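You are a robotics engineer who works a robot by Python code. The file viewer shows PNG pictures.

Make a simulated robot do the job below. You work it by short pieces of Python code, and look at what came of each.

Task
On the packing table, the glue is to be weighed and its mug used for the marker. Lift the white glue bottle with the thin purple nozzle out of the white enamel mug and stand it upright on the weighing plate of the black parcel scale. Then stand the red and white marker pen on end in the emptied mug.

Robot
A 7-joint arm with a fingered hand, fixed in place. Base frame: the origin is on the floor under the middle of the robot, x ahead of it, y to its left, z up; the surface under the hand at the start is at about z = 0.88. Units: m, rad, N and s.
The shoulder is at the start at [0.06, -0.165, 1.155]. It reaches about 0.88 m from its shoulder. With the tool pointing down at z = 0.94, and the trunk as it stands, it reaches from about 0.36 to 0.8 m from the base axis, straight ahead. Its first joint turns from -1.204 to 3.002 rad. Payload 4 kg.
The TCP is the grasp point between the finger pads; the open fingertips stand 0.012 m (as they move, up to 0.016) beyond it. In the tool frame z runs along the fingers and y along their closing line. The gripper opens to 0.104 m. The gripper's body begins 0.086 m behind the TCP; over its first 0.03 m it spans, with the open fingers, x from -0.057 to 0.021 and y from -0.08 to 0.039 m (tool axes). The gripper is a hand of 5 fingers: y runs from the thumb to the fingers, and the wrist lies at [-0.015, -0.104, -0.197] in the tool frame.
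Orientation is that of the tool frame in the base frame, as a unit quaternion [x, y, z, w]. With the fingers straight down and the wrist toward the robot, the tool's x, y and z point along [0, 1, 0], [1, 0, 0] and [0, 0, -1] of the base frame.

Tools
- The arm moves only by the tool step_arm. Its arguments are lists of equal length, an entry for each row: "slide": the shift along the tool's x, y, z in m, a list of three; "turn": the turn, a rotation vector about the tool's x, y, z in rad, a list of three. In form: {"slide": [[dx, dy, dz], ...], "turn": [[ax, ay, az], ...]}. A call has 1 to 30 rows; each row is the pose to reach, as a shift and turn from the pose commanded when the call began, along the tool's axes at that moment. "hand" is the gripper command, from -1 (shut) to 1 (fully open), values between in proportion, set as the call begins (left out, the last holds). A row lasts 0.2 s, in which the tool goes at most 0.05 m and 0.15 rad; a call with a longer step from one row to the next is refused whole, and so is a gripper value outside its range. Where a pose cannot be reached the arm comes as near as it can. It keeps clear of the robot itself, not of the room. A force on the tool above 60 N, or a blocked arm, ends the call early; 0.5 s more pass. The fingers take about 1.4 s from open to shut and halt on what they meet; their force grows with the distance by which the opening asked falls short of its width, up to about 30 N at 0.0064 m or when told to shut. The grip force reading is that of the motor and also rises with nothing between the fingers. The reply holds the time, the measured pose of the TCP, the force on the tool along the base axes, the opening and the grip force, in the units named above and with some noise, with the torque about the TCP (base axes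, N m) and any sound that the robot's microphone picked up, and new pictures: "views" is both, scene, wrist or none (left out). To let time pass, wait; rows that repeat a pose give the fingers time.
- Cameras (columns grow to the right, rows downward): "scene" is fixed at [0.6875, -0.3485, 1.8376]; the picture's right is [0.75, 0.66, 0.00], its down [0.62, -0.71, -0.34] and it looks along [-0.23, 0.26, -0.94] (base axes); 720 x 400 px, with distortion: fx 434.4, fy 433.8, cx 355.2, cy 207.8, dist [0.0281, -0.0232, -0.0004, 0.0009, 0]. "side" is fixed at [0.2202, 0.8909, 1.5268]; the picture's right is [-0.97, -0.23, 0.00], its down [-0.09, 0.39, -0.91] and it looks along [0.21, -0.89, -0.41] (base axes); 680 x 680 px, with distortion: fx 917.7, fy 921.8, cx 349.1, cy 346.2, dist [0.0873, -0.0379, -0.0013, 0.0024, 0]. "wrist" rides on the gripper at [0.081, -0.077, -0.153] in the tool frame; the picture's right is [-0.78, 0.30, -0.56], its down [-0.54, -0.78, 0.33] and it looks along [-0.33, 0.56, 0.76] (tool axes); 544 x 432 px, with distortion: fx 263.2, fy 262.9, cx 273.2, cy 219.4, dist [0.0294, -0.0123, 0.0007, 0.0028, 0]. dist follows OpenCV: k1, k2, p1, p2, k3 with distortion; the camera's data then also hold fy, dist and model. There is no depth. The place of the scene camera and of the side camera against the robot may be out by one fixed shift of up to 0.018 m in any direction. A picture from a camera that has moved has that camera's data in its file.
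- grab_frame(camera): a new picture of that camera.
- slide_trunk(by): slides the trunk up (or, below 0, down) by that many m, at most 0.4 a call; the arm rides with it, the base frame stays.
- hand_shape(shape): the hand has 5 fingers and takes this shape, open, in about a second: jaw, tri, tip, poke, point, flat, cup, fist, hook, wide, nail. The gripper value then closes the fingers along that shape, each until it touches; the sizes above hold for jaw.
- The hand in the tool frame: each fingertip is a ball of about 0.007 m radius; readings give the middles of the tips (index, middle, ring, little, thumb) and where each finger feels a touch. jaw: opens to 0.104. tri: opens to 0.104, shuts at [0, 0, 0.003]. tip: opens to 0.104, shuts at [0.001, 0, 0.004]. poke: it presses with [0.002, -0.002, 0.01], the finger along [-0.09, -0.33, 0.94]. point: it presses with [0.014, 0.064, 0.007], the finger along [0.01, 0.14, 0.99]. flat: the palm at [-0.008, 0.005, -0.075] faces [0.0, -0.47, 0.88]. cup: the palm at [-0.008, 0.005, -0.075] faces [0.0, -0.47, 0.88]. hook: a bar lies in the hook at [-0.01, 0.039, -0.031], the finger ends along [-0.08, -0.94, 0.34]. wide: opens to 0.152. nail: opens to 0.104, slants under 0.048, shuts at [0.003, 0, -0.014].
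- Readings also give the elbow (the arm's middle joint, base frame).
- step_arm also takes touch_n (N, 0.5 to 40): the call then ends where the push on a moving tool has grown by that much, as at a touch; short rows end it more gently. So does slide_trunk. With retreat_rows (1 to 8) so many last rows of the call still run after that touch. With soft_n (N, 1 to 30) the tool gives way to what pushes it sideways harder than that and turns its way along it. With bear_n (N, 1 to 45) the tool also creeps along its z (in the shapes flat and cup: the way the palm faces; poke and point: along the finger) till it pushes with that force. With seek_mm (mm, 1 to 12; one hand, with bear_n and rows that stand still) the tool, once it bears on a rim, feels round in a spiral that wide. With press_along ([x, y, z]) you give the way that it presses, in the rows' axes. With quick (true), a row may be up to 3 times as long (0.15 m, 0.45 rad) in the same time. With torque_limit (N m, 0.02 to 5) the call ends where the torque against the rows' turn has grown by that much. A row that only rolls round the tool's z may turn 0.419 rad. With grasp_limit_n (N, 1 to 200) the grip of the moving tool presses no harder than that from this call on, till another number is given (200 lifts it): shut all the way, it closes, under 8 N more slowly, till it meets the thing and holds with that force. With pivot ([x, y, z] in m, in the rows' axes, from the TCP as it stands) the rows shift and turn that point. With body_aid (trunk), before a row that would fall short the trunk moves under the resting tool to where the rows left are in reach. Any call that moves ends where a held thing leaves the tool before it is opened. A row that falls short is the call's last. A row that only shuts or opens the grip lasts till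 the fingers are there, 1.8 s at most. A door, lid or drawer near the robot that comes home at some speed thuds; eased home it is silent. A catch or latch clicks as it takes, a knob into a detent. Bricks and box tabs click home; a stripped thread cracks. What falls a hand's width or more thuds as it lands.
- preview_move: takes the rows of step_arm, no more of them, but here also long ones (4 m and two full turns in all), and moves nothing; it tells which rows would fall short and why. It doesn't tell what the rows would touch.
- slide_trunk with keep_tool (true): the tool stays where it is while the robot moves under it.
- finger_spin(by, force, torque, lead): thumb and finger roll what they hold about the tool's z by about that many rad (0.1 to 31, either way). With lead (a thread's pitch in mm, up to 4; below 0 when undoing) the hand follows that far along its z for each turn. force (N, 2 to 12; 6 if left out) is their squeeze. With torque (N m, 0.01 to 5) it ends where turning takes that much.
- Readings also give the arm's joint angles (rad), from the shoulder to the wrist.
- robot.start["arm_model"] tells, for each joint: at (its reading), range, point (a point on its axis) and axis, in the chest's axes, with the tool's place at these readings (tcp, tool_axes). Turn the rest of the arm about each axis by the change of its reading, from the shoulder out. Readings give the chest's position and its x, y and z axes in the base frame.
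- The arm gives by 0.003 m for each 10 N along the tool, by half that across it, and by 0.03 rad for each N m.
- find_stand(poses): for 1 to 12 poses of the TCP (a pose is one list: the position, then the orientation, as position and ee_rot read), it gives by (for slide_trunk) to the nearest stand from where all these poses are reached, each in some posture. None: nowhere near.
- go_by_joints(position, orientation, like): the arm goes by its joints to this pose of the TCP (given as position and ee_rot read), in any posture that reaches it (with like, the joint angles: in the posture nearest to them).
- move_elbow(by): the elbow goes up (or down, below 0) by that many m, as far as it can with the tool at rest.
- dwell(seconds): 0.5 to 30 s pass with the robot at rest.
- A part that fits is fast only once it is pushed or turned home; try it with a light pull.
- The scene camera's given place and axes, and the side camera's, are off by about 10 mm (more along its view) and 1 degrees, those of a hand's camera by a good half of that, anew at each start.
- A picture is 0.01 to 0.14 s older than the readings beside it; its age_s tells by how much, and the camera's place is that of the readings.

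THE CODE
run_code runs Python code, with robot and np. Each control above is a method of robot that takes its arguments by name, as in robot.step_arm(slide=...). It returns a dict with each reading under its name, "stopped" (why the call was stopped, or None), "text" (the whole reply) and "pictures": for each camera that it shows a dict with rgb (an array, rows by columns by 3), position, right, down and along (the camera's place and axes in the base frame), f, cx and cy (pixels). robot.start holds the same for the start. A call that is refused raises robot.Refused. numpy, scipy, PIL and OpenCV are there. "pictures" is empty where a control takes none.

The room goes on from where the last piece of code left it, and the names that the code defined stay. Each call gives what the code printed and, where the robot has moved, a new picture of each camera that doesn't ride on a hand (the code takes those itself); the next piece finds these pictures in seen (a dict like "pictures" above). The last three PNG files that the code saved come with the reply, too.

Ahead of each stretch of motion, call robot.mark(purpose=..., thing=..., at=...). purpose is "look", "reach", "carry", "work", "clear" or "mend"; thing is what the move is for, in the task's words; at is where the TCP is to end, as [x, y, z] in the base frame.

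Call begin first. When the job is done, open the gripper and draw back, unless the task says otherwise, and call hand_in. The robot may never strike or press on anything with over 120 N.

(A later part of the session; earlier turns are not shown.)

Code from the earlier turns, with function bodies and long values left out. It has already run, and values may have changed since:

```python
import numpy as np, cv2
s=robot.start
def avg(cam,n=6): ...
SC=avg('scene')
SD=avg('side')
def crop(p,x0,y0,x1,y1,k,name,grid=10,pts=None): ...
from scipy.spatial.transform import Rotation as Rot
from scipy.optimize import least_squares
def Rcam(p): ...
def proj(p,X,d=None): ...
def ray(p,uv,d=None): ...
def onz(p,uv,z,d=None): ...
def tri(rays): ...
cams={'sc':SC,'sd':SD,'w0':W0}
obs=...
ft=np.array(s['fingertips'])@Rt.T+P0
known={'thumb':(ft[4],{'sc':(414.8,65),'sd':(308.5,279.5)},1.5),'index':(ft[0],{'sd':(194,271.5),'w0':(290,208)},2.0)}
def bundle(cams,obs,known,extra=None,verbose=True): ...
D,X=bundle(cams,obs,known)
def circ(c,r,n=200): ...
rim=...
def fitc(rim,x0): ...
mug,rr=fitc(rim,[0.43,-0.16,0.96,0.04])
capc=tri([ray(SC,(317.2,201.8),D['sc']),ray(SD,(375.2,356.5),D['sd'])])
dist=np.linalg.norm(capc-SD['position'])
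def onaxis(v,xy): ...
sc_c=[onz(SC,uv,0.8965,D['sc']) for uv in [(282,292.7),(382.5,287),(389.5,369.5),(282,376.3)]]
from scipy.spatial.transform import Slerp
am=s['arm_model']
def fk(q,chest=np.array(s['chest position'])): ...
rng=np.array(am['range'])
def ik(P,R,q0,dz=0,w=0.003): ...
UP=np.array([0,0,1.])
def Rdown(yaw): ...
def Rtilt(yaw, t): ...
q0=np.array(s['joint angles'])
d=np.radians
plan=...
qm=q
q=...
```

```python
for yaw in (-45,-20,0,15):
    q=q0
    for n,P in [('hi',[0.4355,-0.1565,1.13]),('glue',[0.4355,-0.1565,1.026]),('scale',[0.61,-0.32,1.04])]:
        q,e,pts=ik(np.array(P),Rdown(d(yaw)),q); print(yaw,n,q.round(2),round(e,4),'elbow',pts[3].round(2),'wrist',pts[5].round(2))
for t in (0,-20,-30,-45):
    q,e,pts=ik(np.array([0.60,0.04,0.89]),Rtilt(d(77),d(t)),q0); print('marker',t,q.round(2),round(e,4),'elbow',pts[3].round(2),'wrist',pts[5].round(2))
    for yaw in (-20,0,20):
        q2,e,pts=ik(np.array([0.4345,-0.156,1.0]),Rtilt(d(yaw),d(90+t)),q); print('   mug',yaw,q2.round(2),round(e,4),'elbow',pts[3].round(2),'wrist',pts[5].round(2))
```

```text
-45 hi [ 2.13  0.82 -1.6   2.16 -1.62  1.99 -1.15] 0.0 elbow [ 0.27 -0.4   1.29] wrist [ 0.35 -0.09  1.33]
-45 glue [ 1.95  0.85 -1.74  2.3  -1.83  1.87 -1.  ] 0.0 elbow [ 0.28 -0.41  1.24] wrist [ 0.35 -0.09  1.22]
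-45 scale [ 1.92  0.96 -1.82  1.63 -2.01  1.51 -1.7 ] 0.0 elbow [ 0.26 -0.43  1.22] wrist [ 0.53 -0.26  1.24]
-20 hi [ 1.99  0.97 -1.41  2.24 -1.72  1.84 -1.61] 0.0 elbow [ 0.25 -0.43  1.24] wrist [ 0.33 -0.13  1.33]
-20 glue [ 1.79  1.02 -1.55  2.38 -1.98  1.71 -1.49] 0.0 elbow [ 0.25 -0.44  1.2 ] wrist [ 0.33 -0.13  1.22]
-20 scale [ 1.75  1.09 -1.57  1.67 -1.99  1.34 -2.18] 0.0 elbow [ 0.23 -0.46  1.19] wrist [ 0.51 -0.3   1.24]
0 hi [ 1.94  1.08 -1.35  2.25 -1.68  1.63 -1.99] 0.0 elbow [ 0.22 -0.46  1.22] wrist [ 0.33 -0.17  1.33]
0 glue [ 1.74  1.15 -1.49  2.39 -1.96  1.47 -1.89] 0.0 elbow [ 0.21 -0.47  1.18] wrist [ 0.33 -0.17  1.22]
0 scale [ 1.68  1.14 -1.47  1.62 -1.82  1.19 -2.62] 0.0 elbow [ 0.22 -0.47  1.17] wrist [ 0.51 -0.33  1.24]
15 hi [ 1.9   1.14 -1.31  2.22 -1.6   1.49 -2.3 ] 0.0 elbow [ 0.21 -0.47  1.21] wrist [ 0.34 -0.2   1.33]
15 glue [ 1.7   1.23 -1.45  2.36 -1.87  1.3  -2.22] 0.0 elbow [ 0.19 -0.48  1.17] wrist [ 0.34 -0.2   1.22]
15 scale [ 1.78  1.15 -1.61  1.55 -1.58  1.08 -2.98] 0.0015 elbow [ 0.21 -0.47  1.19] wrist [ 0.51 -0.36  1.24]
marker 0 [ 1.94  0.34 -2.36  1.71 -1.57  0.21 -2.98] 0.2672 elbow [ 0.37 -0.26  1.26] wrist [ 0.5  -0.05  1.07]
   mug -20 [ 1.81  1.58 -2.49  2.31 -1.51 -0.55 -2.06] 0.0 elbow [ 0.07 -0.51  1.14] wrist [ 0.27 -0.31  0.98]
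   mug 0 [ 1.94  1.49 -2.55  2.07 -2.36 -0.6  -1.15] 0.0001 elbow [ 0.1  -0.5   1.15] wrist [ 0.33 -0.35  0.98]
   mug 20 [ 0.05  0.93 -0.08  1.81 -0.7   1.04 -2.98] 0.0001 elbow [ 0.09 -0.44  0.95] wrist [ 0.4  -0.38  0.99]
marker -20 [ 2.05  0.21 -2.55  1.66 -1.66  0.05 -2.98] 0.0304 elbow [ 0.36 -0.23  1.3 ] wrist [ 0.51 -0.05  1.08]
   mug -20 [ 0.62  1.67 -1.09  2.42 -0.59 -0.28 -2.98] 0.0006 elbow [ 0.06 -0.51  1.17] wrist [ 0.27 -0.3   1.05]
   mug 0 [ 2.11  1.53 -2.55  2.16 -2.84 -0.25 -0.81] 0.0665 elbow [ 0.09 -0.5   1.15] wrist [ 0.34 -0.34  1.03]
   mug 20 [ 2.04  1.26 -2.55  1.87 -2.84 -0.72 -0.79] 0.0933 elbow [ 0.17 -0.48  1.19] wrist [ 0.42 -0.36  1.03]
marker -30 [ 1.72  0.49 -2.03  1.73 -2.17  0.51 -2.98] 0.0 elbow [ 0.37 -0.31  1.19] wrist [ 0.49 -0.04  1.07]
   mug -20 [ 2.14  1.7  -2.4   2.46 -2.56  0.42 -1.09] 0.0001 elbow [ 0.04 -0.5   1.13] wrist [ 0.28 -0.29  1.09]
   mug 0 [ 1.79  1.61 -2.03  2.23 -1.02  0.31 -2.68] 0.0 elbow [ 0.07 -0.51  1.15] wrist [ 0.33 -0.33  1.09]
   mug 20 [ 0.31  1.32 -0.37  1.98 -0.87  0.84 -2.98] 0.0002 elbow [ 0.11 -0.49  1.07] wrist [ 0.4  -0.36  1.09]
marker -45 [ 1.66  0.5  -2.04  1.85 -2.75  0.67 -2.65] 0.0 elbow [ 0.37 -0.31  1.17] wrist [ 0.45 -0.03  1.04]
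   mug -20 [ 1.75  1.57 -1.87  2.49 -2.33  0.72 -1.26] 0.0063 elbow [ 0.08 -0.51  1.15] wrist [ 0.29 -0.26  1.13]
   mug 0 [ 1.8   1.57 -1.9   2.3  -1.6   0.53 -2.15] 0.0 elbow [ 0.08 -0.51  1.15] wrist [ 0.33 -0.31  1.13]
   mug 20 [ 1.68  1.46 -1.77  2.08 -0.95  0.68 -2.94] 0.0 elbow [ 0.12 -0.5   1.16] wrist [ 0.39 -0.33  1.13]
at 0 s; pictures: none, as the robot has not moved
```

```python
last=s
def pose(r=None):
    r=r or last; return np.array(r['position'],float),Rot.from_quat(r['ee_rot']).as_matrix()
def show(r):
    for k in ('stopped','clock','position','ee_rot','force','moment','grip_width','grip_force','fingertips','joint angles','elbow','chest position'): print(k,r.get(k))
    for k in r:
        if k not in s and k not in('pictures','text'): print(k,r[k])
def path(way,v=0.04,w=0.11,start=None,minrows=3):
    """way: list of (P,R); corners rounded, eased in time; gives base-frame poses"""
    P0,R0=start or pose()
    Ps=[P0]+[np.array(p,float) for p,_ in way]; Rs=[R0]+[r for _,r in way]
    L=[max(np.linalg.norm(Ps[i+1]-Ps[i])/v,Rot.from_matrix(Rs[i].T@Rs[i+1]).magnitude()/w,1e-3) for i in range(len(way))]
    S=np.r_[0,np.cumsum(L)]; sl=Slerp(S,Rot.from_matrix(np.array(Rs)))
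    n=max(minrows,int(np.ceil(S[-1]+2)))
    vel=np.minimum(1,np.minimum(np.arange(n)+1,n-np.arange(n))/3.0); u=np.cumsum(vel)/vel.sum()*S[-1]
    out=[]
    for t in u:
        h=min(0.8,t,S[-1]-t); ts=np.clip(t+np.linspace(-h,h,7),0,S[-1])
        P=np.array([np.interp(ts,S,np.array(Ps)[:,k]).mean() for k in range(3)])
        out.append((P,sl(ts).mean().as_matrix()))
    return out
def rows(poses,start=None):
    P0,R0=start or pose()
    return dict(slide=[(R0.T@(P-P0)).tolist() for P,R in poses],turn=[Rot.from_matrix(R0.T@R).as_rotvec().tolist() for P,R in poses])
def go(poses,**kw):
    global last
    last=robot.step_arm(**rows(poses),**kw); show(last); return last
def hv(width): return width/0.104*2-1
tgt=np.array([0.4355,-0.1565,1.09])
pp=path([([0.44,-0.14,1.125],Rdown(0)),(tgt,Rdown(0))])
print(len(pp),robot.preview_move(**rows(pp))['text'])
robot.mark(purpose='reach',thing='white glue bottle',at=[0.4355,-0.1565,1.026])
last=robot.hand_shape(shape='tri'); print(last['fingertips'])
go(pp,hand=hv(0.06))
W1=avg('wrist');SD1=avg('side');SC1=avg('scene');R1=last
crop(W1,0,0,544,432,2,'a.png',20)
crop(SD1,290,230,460,480,4,'b.png',10)
```

```text
10 every row is in reach
fingertips at the last pose, as now bent (base frame): [[0.494, -0.149, 1.087], [0.495, -0.166, 1.086], [0.495, -0.183, 1.09], [0.493, -0.198, 1.109], [0.377, -0.155, 1.088]]
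[[0.0093, 0.0581, 0.0032], [-0.0091, 0.0589, 0.0042], [-0.0243, -0.0074, -0.0496], [-0.0362, -0.01, -0.0564], [-0.0001, -0.0596, 0.0021]]
stopped None
clock 3.5
position [0.4371, -0.1549, 1.0901]
ee_rot [0.707, 0.707, -0.001, -0.001]
force [-0.5, 0.3, -0.7]
moment [0.0, -0.01, -0.01]
grip_width 0.0592
grip_force 0.0
fingertips [[0.0097, 0.0366, 0.0043], [-0.0091, 0.0365, 0.0036], [-0.0252, -0.0064, -0.055], [-0.0358, -0.0076, -0.0608], [0.0002, -0.0378, 0.0032]]
joint angles [1.819, 1.093, -1.333, 2.314, -1.784, 1.606, -1.944]
elbow [0.2279, -0.4591, 1.2019]
chest position [0.0022, -0.004, 1.1545]
joints allow a turn about the tool's z of [5.411, -0.698]
at 3 s; pictures: scene, side, a.png, b.png
```

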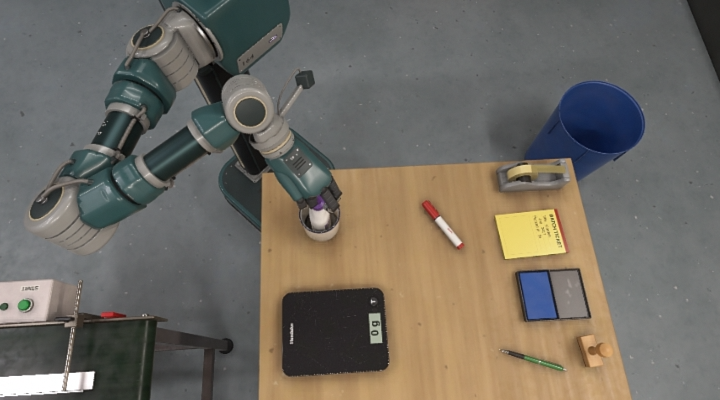

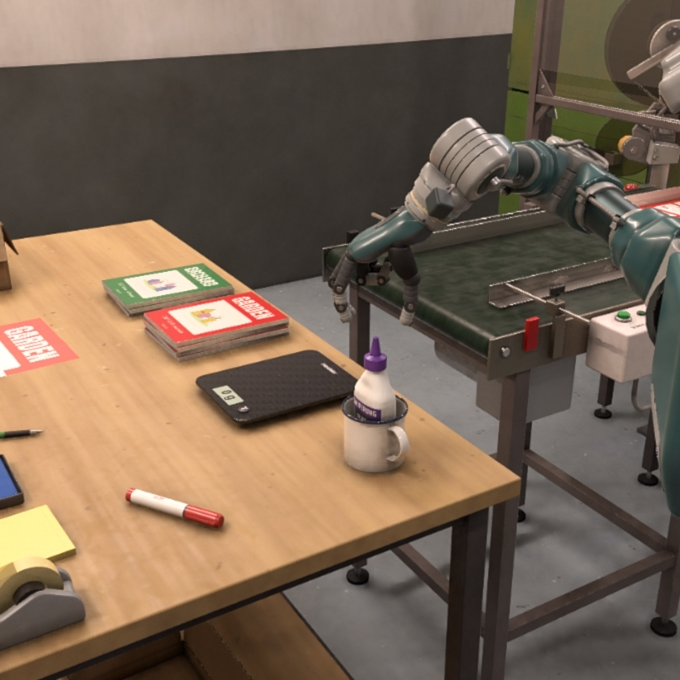

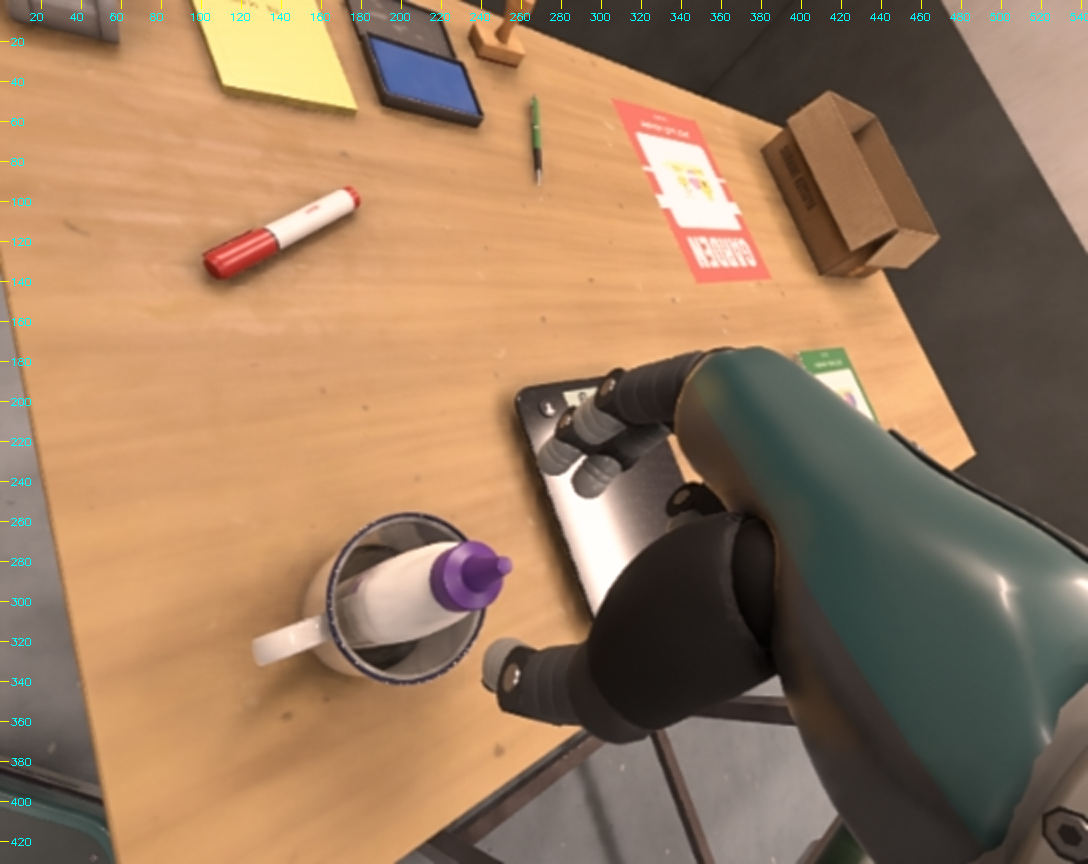

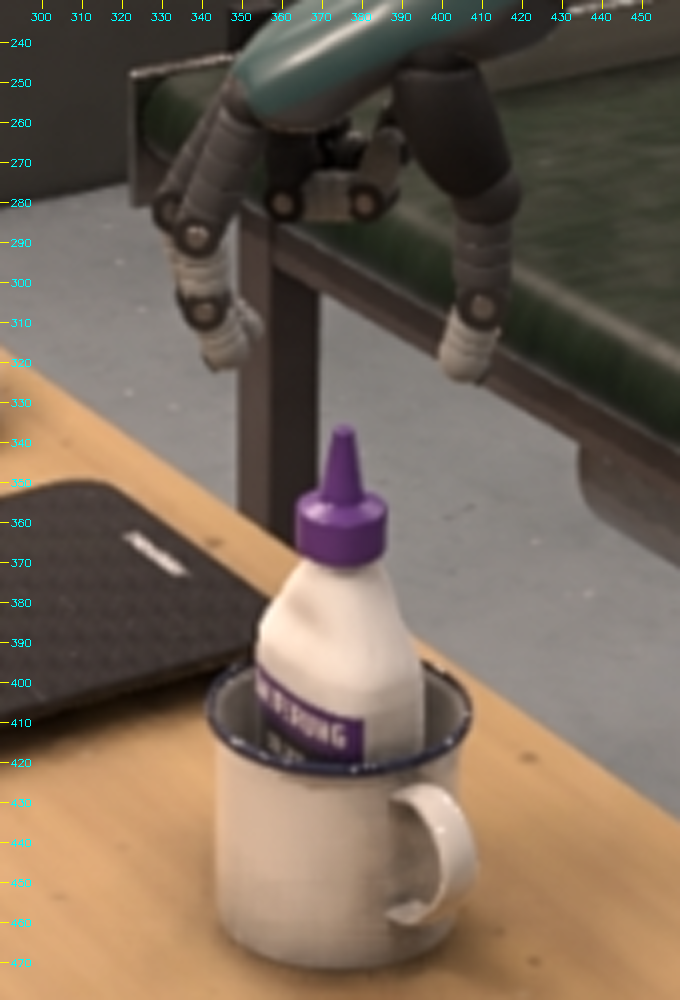

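```python
crop(W1,155,195,315,365,6,'a.png',10)
crop(W1,85,10,285,150,5,'b.png',10)
crop(SD1,325,270,425,335,10,'c.png',10)
```

```text
at 3 s; pictures: a.png, b.png, c.png
```

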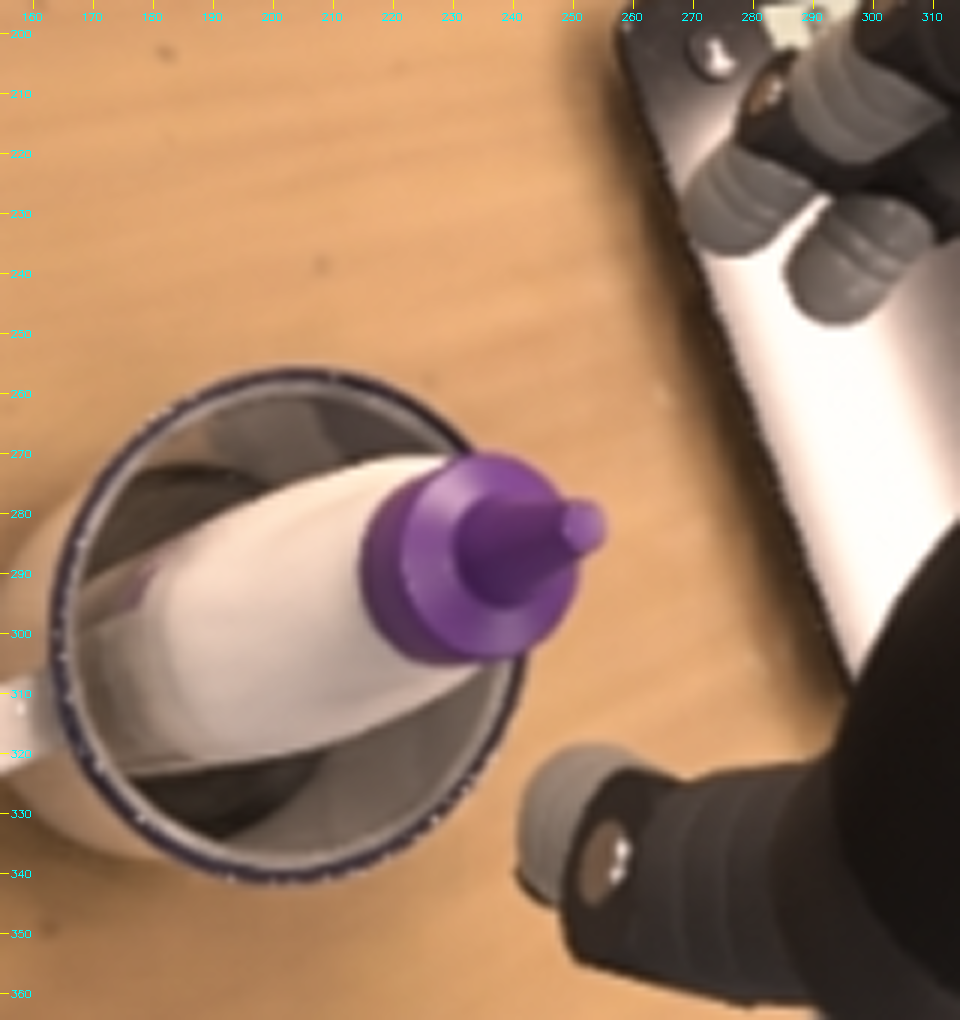

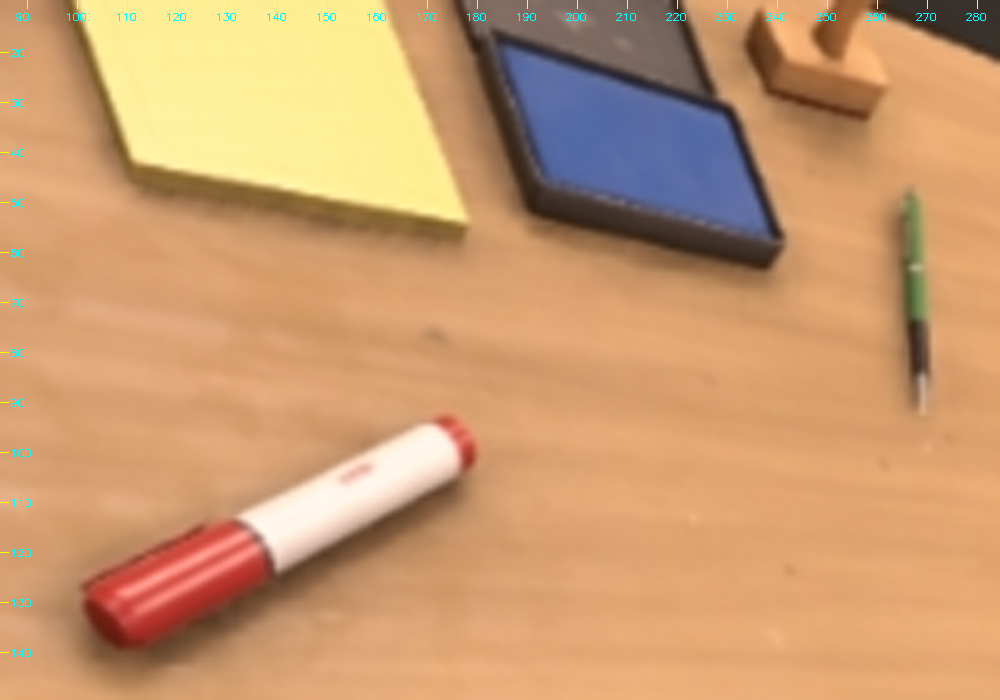

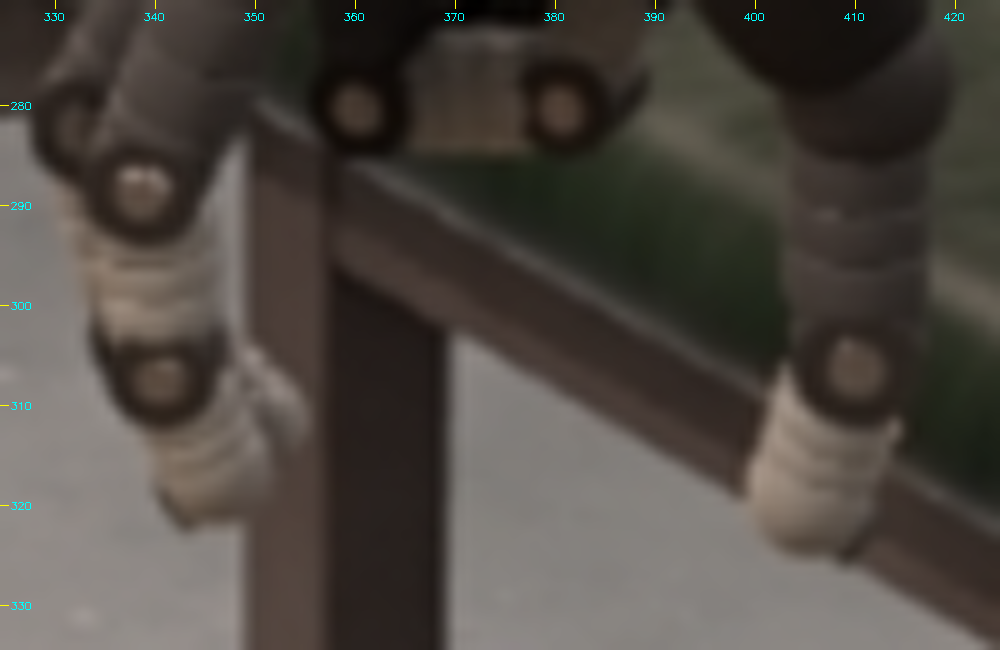

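```python
cams['w1']=W1
def tips(r):
    P,R=pose(r); return np.array(r['fingertips'])@R.T+P
f1=tips(R1)
for n,uv in {'mcap':(106.5,133),'mtail':(176,97),'mjun':(133.5,119.8),'y1':(111.3,41.8),'y2':(178,53.8),'pent':(269.3,92.5),'pene':(266.7,47),'ink1':(193.5,45),'noz':(251.8,282),'T':(273.5,203.5)}.items(): obs[n]['w1']=uv
obs['noz']['sd']=(375.5,336.8)
obs['capt']={'sc':(317.2,201.8),'sd':(375.2,357.5),'w1':(236.2,287.3)}
obs['k2']={'sc':(483,251),'sd':(87,507.7),'w1':(171.5,76.3)}
known['thumb1']=(f1[4],{'sd':(405.5,319),'w1':(253.5,331)},1.0)
known['index1']=(f1[0],{'sd':(346,316.3),'w1':(277.3,228.5)},1.0)
known['mid1']=(f1[1],{'w1':(294,240.2)},1.0)
D,X=bundle(cams,obs,known,extra=lambda X:[(X['k2'][2]-X['tc'][2])/0.001])
rim['w1']=[(164.7,300),(172,275),(186,262),(205,256.6),(222,261),(241.3,306),(233,325),(219,336.5),(202,340.7),(185,336.5),(170,322)]
mug,rr=fitc(rim,mug); print(mug,rr)
for n,v in [('tip',336),('captop',357.5),('capbot',367),('mugbottom',457)]: print(n,onaxis(v,X['capt'][:2]))
```

```text
cost 19.47330605103748
[[ 0.0083 -0.0078 -0.0062 -0.0064  0.0092 -0.0127]
 [ 0.0044 -0.0018 -0.0124 -0.0081 -0.0055 -0.009 ]
 [-0.001  -0.0038  0.002   0.002  -0.0028 -0.0072]]
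mcap [0.582  0.0452 0.8863] [0.0012 0.0014 0.0014] {'sc': [-0.6, 0.1], 'sd': [-0.3, -0.0], 'w0': [0.9, -0.5], 'w1': [-0.8, 0.4]}
mtail [0.7143 0.0164 0.8862] [0.0014 0.0015 0.0014] {'sc': [0.6, 0.2], 'sd': [0.2, -0.2], 'w0': [0.0, -0.1], 'w1': [-0.2, 0.1]}
mjun [0.6276 0.0344 0.8863] [0.0013 0.0014 0.0014] {'sc': [-0.2, -0.1], 'sd': [-0.3, -0.0], 'w0': [-0.7, 0.7], 'w1': [0.4, -0.2]}
logo [ 0.5595 -0.3765  0.8955] [0.0014 0.0019 0.0017] {'sc': [-0.2, 0.0], 'sd': [0.3, -0.1], 'w0': [-0.2, -0.5]}
d1 [ 0.6526 -0.2372  0.8954] [0.0014 0.0018 0.0016] {'sc': [0.2, 0.3], 'sd': [0.2, 0.4]}
d2 [ 0.6702 -0.2195  0.8952] [0.0014 0.0018 0.0017] {'sc': [-0.2, -0.2], 'sd': [-0.2, -0.1]}
d3 [ 0.7138 -0.2632  0.895 ] [0.0015 0.0019 0.0017] {'sc': [-0.0, -0.1], 'sd': [-0.1, -0.2]}
d4 [ 0.6965 -0.2809  0.8952] [0.0015 0.0019 0.0017] {'sc': [0.2, -0.0], 'sd': [0.1, -0.1]}
T [ 0.6442 -0.2113  0.8976] [0.0013 0.0015 0.0017] {'sc': [-0.1, -0.1], 'sd': [-0.1, 0.1], 'w1': [0.2, -0.0]}
tc [ 0.2402 -0.1576  0.8765] [0.0012 0.0019 0.0015] {'sc': [0.3, -0.2], 'sd': [0.1, -0.3]}
tc2 [0.7744 0.3819 0.8764] [0.0022 0.0021 0.0017] {'sc': [-0.4, 0.1], 'w0': [0.0, -0.3]}
knot [ 0.5499 -0.4304  0.8767] [0.0015 0.0022 0.0017] {'sc': [0.2, 0.2], 'sd': [-0.1, 0.1], 'w0': [-0.1, 0.4]}
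noz [ 0.4372 -0.1551  1.0577] [0.0007 0.0009 0.0012] {'sc': [0.2, -0.2], 'sd': [-0.0, 0.1], 'w1': [0.1, 0.1]}
y1 [0.7237 0.1304 0.8853] [0.0015 0.0016 0.0015] {'sc': [-0.1, 0.1], 'sd': [0.0, 0.1], 'w0': [0.4, -0.2], 'w1': [-0.2, -0.0]}
y2 [0.8017 0.0609 0.8854] [0.0016 0.0017 0.0015] {'sc': [-0.2, -0.2], 'sd': [-0.2, -0.1], 'w0': [-0.0, -0.2], 'w1': [-0.0, 0.3]}
y3 [0.8994 0.1705 0.8853] [0.0022 0.0021 0.0017] {'sc': [0.4, -0.2], 'w0': [0.1, 0.5]}
y4 [0.8217 0.2405 0.8854] [0.002  0.002  0.0017] {'sc': [0.0, 0.0], 'w0': [-0.0, 0.0]}
pent [ 0.9058 -0.1073  0.8809] [0.0019 0.0019 0.0019] {'sc': [0.1, 0.1], 'sd': [0.0, -0.1], 'w1': [-0.3, 0.1]}
pene [ 1.0333 -0.0464  0.8828] [0.0023 0.0023 0.0025] {'sc': [-0.1, 0.2], 'w0': [0.2, 0.2], 'w1': [-0.3, -0.2]}
ink1 [0.8415 0.0535 0.8927] [0.0017 0.0018 0.0017] {'sc': [-0.2, 0.1], 'sd': [0.1, 0.4], 'w0': [0.6, -0.0], 'w1': [0.0, -0.5]}
knob [1.0481 0.0182 0.941 ] [0.0024 0.0024 0.0029] {'sc': [0.2, -0.1], 'w0': [0.0, 0.3]}
capt [ 0.4375 -0.1561  1.0281] [0.0007 0.0009 0.0013] {'sc': [-0.2, -0.2], 'sd': [-0.2, 0.1], 'w1': [0.1, 0.0]}
k2 [0.7562 0.0452 0.8769] [0.0016 0.0017 0.0015] {'sc': [0.2, 0.0], 'sd': [0.0, 0.2], 'w1': [0.0, 0.1]}
thumb {'sc': [-0.0, 0.5], 'sd': [1.7, -0.9]}
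index {'sd': [0.6, -0.5], 'w0': [0.7, 1.4]}
thumb1 {'sd': [-0.2, -0.2], 'w1': [-0.1, -0.4]}
index1 {'sd': [0.2, 0.5], 'w1': [-1.3, -0.6]}
mid1 {'w1': [0.8, 0.1]}
[ 0.43694044 -0.15576019  0.9577283   0.04293366] [0.1 0.3 0.2 0.2 0.  0.4 0.3 0.2 0.4 0.3 0.4 0.1 0.1 0.2 0.1 0.3 0.  0.1
 0.7 0.  0.5 0.7 0.3 0.4 0.2 0.2 0.4 0.3 0.  0.4 0.1 0.1 0.2 0.2]
tip (np.float64(1.0586), np.float64(375.5))
captop (np.float64(1.0282), np.float64(375.0))
capbot (np.float64(1.0146000000000002), np.float64(374.9))
mugbottom (np.float64(0.879), np.float64(373.2))
at 3 s; pictures: none, as the robot has not moved
```

```python
G=np.array([0.4367,-0.156,1.0245])
robot.mark(purpose='reach',thing='white glue bottle',at=G.tolist())
go(path([(G,Rdown(0))],v=0.022))
last=robot.step_arm(slide=[[0,0,0]],turn=[[0,0,0]],hand=-1,grasp_limit_n=20); print(last['text'])
W2=avg('wrist',3);SD2=avg('side',3);R2=last
crop(W2,170,190,370,370,4,'a.png',20)
crop(SD2,320,290,430,480,5,'b.png',10)
```

```text
stopped None
clock 5.4
position [0.4357, -0.1552, 1.0259]
ee_rot [0.707, 0.707, 0.003, 0.002]
force [0.1, -0.2, 0.3]
moment [-0.01, 0.01, -0.03]
grip_width 0.0592
grip_force 0.1
fingertips [[0.0097, 0.0366, 0.0043], [-0.0091, 0.0365, 0.0036], [-0.0252, -0.0064, -0.055], [-0.0358, -0.0076, -0.0608], [0.0002, -0.0378, 0.0032]]
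joint angles [1.721, 1.141, -1.452, 2.403, -1.963, 1.497, -1.878]
elbow [0.2167, -0.4638, 1.1771]
chest position [0.0009, -0.0028, 1.1516]
joints allow a turn about the tool's z of [5.236, -0.698]
clock: 7.5
position: [0.4358, -0.1552, 1.0259]
ee_rot: [0.707, 0.707, 0.003, 0.002]
force: [1.3, -0.1, 0.1]
mean force: [0.11, 0.06, 0.21]
moment: [0.0, -0.03, 0.01]
grip_width: 0.021
grip_force: 19.7
shape: tri
fingertips: [[0.0099, 0.0169, 0.0036], [-0.01, 0.0172, 0.0025], [-0.0254, -0.0069, -0.0596], [-0.0362, -0.0071, -0.0652], [-0.0003, -0.0186, 0.0023]]
touch: [[0.007, 0.0142, 0.0042], [-0.0071, 0.0132, 0.0038], -, -, [-0.0001, -0.0138, 0.0034]]
joint angles: [1.721, 1.141, -1.452, 2.403, -1.963, 1.497, -1.878]
elbow: [0.218, -0.4673, 1.1786]
joints allow a turn about the tool's z of: [5.236, -0.698]
trunk travel left (down, up): [-0.65, 0.26]
chest position: [0.001, -0.0028, 1.1516]
chest axes: [[1.0, 0.0, -0.0019], [0.0, 1.0, 0.003], [0.0019, -0.003, 1.0]]
at 8 s; pictures: scene, side, a.png, b.png
```

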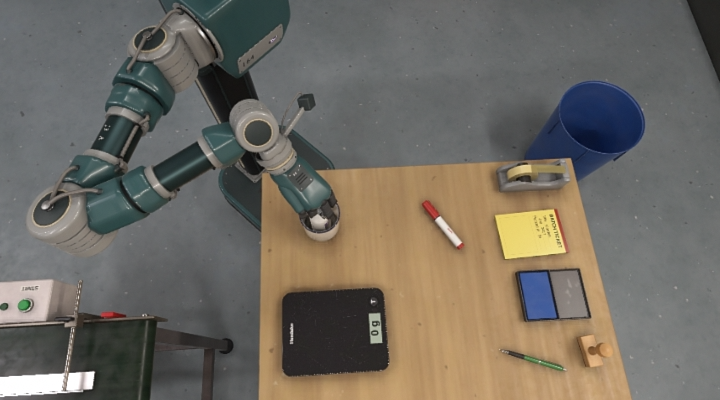

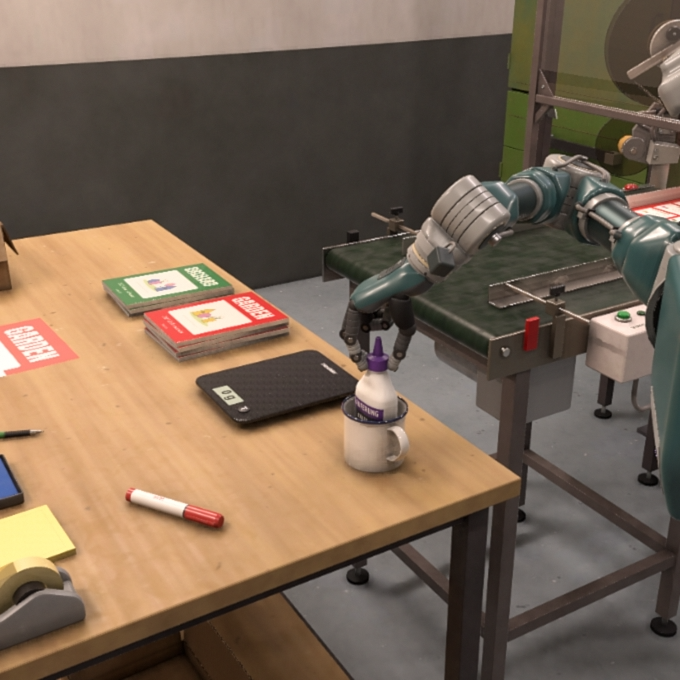

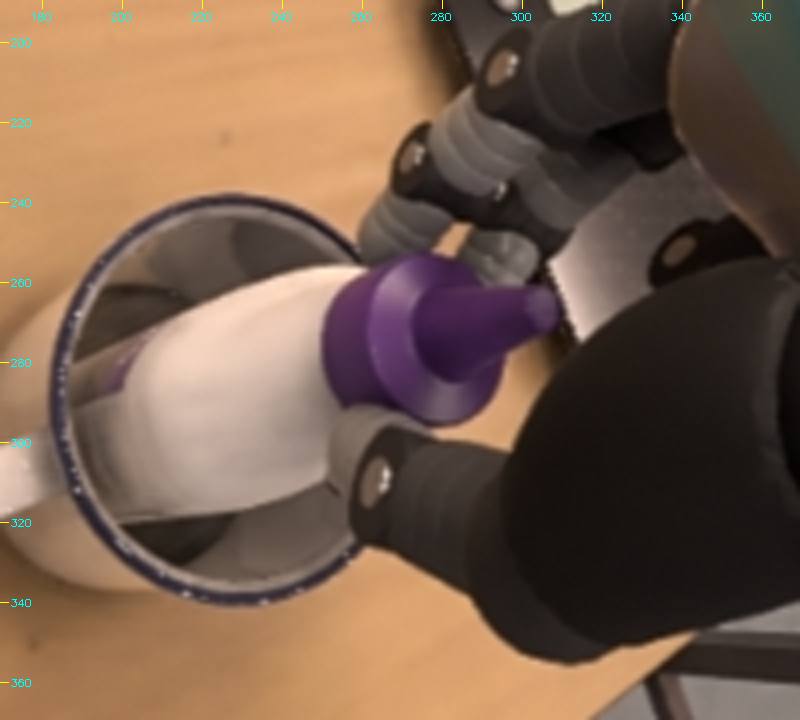

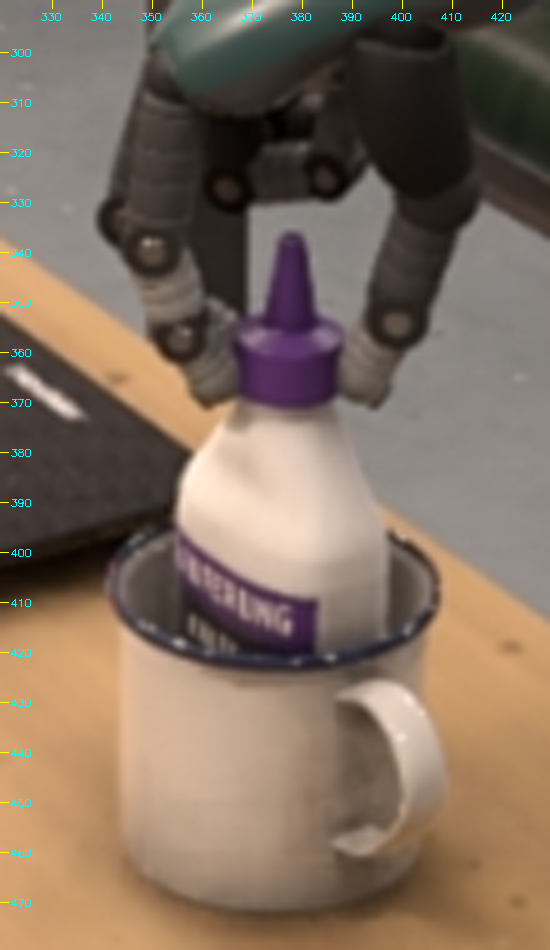

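```python
SCL=np.array([0.617,-0.316])
robot.mark(purpose='carry',thing='white glue bottle',at=[0.617,-0.316,1.04])
go(path([([0.4362,-0.1555,1.135],Rdown(0))],v=0.022))
W3=avg('wrist',3);SD3=avg('side',3);SC3=avg('scene',3);R3=last
crop(W3,140,190,370,370,4,'a.png',20)
crop(SD3,320,230,430,480,4,'b.png',10)
sc_c=[onz(SC,uv,0.8953,D['sc']) for uv in [(282,292.7),(382.5,287),(389.5,369.5),(282,376.3)]]
print(np.round(sc_c,4),np.mean(sc_c,0))
```

```text
stopped None
clock 9.3
position [0.4359, -0.1567, 1.1332]
ee_rot [0.707, 0.708, -0.001, 0.002]
force [-0.8, -0.1, -2.1]
moment [0.01, -0.04, -0.01]
grip_width 0.0205
grip_force 19.9
fingertips [[0.0089, 0.0172, 0.004], [-0.01, 0.0172, 0.0025], [-0.0252, -0.0055, -0.0648], [-0.0373, -0.0049, -0.0699], [-0.0003, -0.0186, 0.0023]]
joint angles [1.923, 1.061, -1.306, 2.246, -1.681, 1.669, -1.983]
elbow [0.2318, -0.4537, 1.224]
chest position [0.003, -0.0034, 1.1553]
touch [[0.0062, 0.0148, 0.0055], [-0.0062, 0.0124, 0.0043], None, None, [-0.0001, -0.0142, 0.0021]]
joints allow a turn about the tool's z of [5.411, -0.698]
[[ 0.4857 -0.33    0.8953]
 [ 0.6396 -0.1749  0.8953]
 [ 0.7597 -0.2931  0.8953]
 [ 0.6053 -0.4488  0.8953]] [ 0.62259731 -0.31170287  0.8953    ]
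at 9 s; pictures: scene, side, a.png, b.png
```

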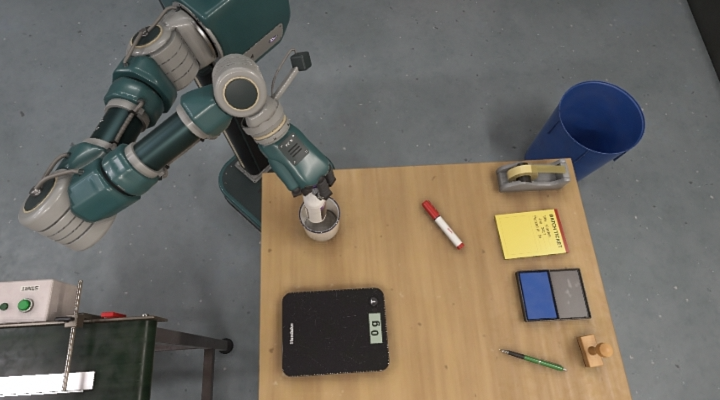

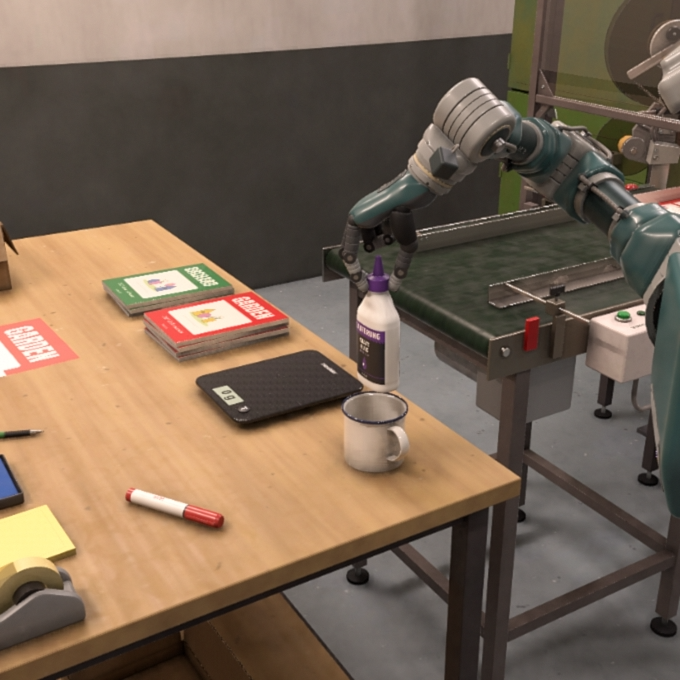

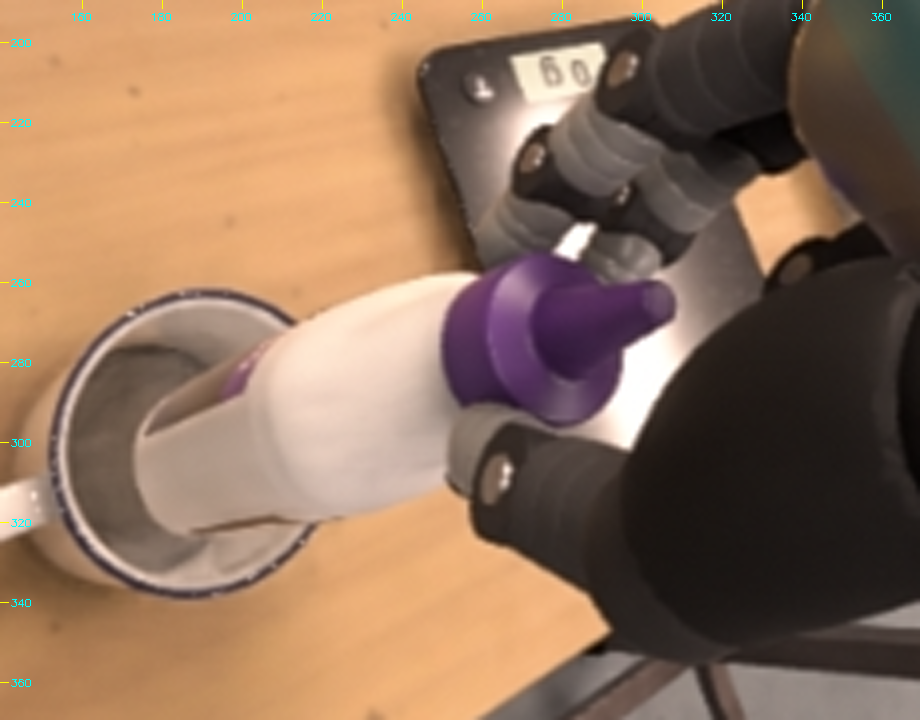

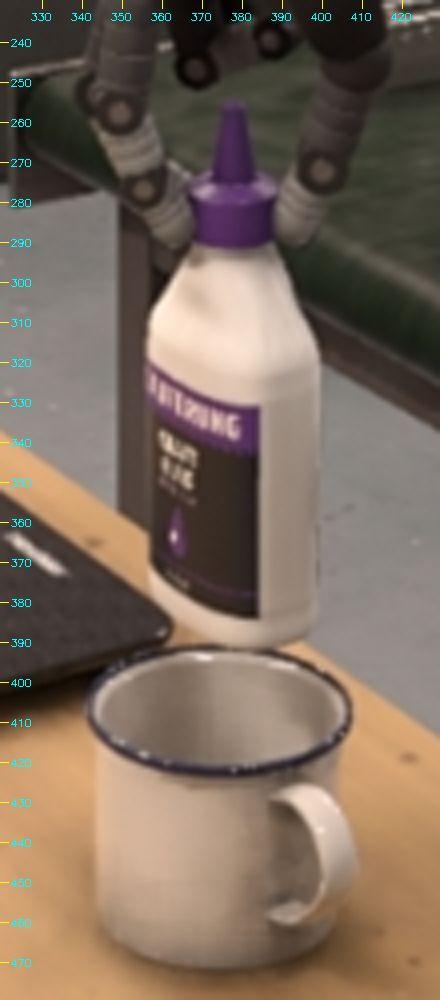

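```python
SCL=np.array([0.616,-0.318])
Rg=Rdown(d(-8))
robot.mark(purpose='carry',thing='white glue bottle',at=[0.616,-0.318,1.04])
pp=path([([0.52,-0.231,1.133],Rdown(d(-4))),([0.605,-0.308,1.095],Rg),([*SCL,1.055],Rg)],v=0.03)
print(len(pp),robot.preview_move(**rows(pp))['text'])
go(pp)
W4=avg('wrist',3);SD4=avg('side',3);SC4=avg('scene',3);R4=last
crop(W4,140,190,370,370,4,'a.png',20)
crop(SD4,220,220,340,420,5,'b.png',10)
```

```text
12 every row is in reach
fingertips at the last pose, as now bent (base frame): [[0.634, -0.311, 1.05], [0.632, -0.33, 1.051], [0.608, -0.342, 1.119], [0.606, -0.354, 1.124], [0.597, -0.315, 1.052]]
stopped None
clock 12.2
position [0.6172, -0.3177, 1.0537]
ee_rot [0.753, 0.658, -0.003, -0.003]
force [-0.7, 0.8, -2.3]
moment [0.0, -0.03, -0.02]
grip_width 0.0194
grip_force 20.2
fingertips [[0.0089, 0.0172, 0.004], [-0.0082, 0.0161, 0.004], [-0.0252, -0.0055, -0.0648], [-0.0373, -0.0049, -0.0699], [0.0008, -0.0189, 0.0028]]
joint angles [1.712, 1.093, -1.454, 1.618, -1.892, 1.302, -2.461]
elbow [0.2321, -0.4595, 1.1798]
chest position [0.0038, -0.0034, 1.1511]
touch [[0.008, 0.0135, 0.0056], [-0.0054, 0.0127, 0.0047], None, None, [0.0013, -0.0147, 0.0025]]
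joints allow a turn about the tool's z of [2.269, -0.349]
at 12 s; pictures: scene, side, a.png, b.png
```

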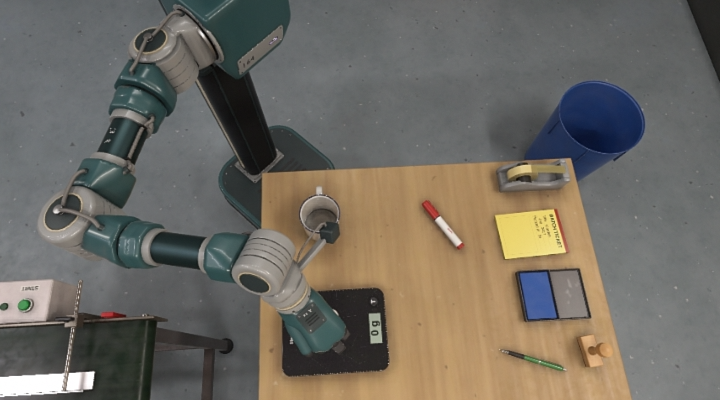

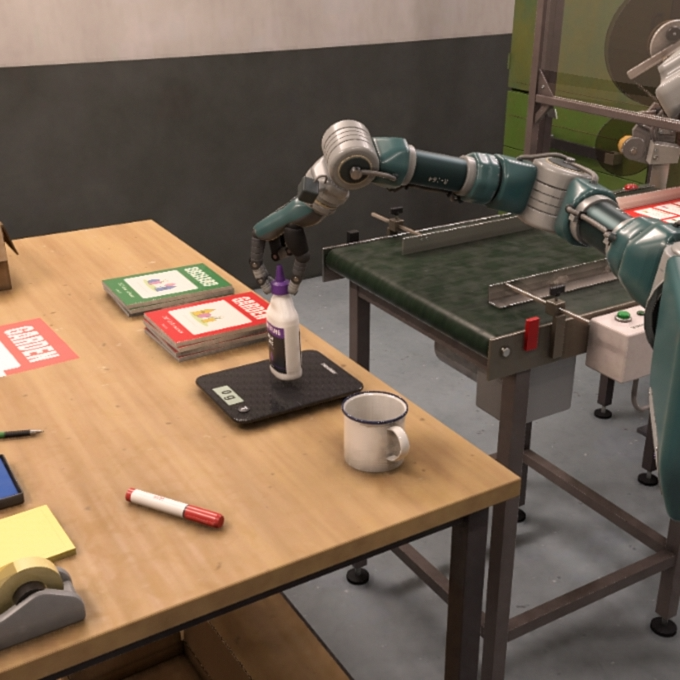

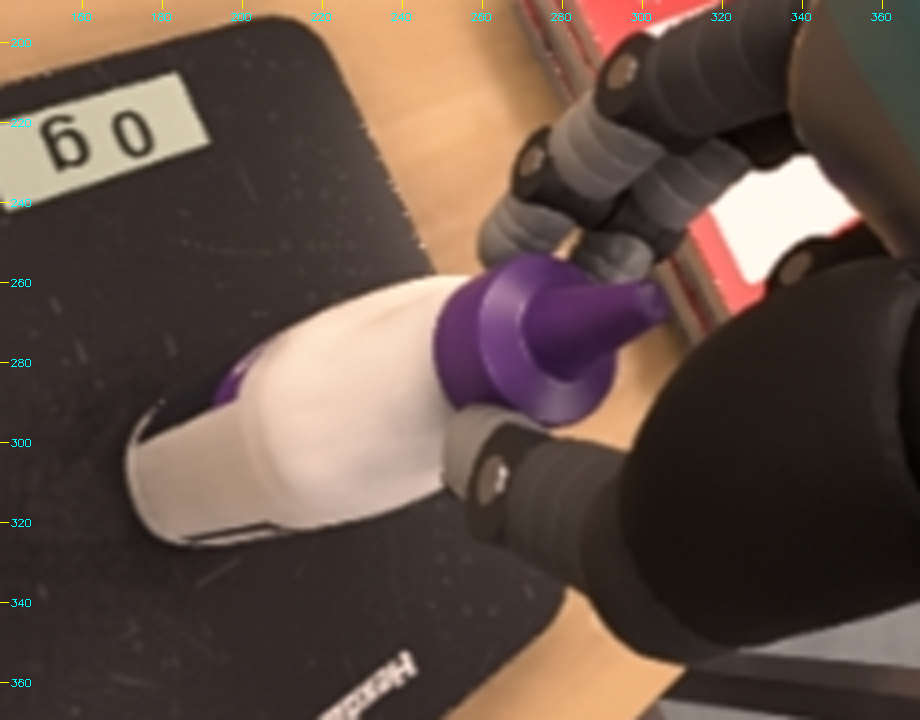

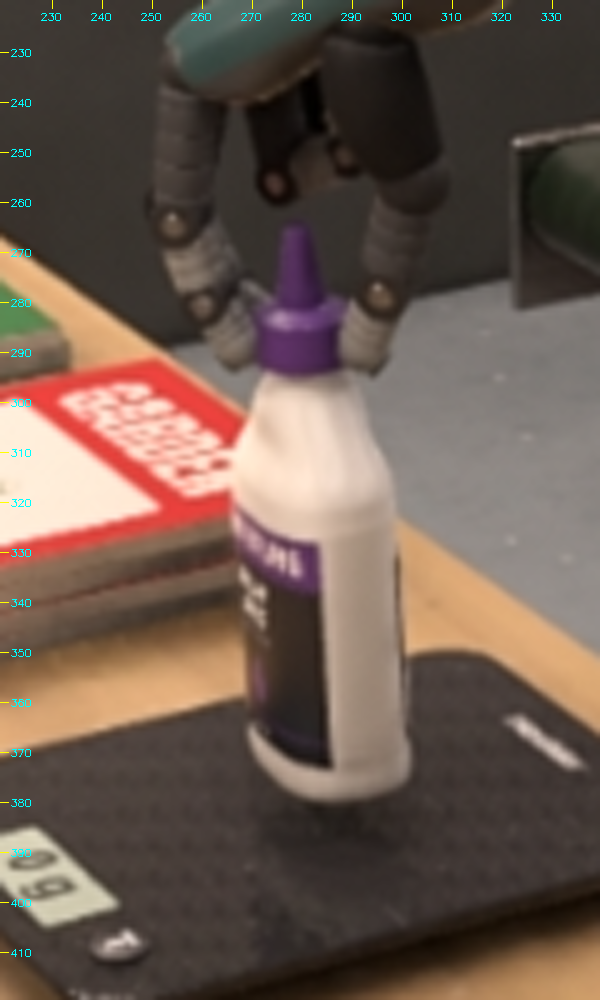

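```python
dw=D['w0']
def bot(W,SDp,wt,st,wc,scp):
    T=tri([ray(W,wt,dw),ray(SD,st,D['sd'])]); C=tri([ray(W,wc,dw),ray(SD,scp,D['sd'])]); return T,C
T,C=bot(W4,SD4,(302.3,264.5),(278.5,265),(276.3,274),(279.7,283)); print(T,C)
for L in (0,0.03,0.1,0.177): print(L,proj(SD,T-[0,0,L],D['sd']).round(1),proj(W4,T-[0,0,L],dw).round(1))
T3,C3=bot(W3,SD3,(304,264.3),(377.7,255.5),(278.3,274),(378,276)); print(T3,C3)
for L in (0,0.03,0.1,0.177): print(L,proj(SD,T3-[0,0,L],D['sd']).round(1),proj(W3,T3-[0,0,L],dw).round(1))
def stad(c,ang,a,b,n=60,e=3.0):
    t=np.linspace(0,2*np.pi,n,endpoint=False); x=a*np.sign(np.cos(t))*abs(np.cos(t))**(2/e); y=b*np.sign(np.sin(t))*abs(np.sin(t))**(2/e)
    return np.c_[c[0]+x*np.cos(ang)-y*np.sin(ang),c[1]+x*np.sin(ang)+y*np.cos(ang),np.full(n,c[2])]
P=np.r_[stad(T-[0,0,0.177],d(-56),0.031,0.0185),stad(T-[0,0,0.085],d(-56),0.031,0.0185)]
crop(W4,140,190,370,370,4,'a.png',20,proj(W4,P,dw))
crop(SD4,220,220,340,420,5,'b.png',10,proj(SD,P,D['sd']))
P=np.r_[stad(T3-[0,0,0.177],d(-48),0.031,0.0185),stad(T3-[0,0,0.085],d(-48),0.031,0.0185)]
crop(W3,140,190,370,370,4,'c.png',20,proj(W3,P,dw))
```

```text
[ 0.61919039 -0.31788909  1.08277998] [ 0.61808775 -0.31801763  1.05483506]
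0 [[278.8 265.1]] [[302.5 263.6]]
0.03 [[279.4 284.4]] [[274.9 272.1]]
0.1 [[280.6 327.9]] [[231.4 285.5]]
0.177 [[281.8 373.7]] [[201.8 294.8]]
[ 0.4363245  -0.15496534  1.16701124] [ 0.43535817 -0.15551409  1.14017509]
0 [[377.8 255.6]] [[304.2 264. ]]
0.03 [[377.3 278.6]] [[275.7 272.7]]
0.1 [[376.3 330.4]] [[231.  286.3]]
0.177 [[375.2 384.4]] [[200.6 295.7]]
at 12 s; pictures: a.png, b.png, c.png
```

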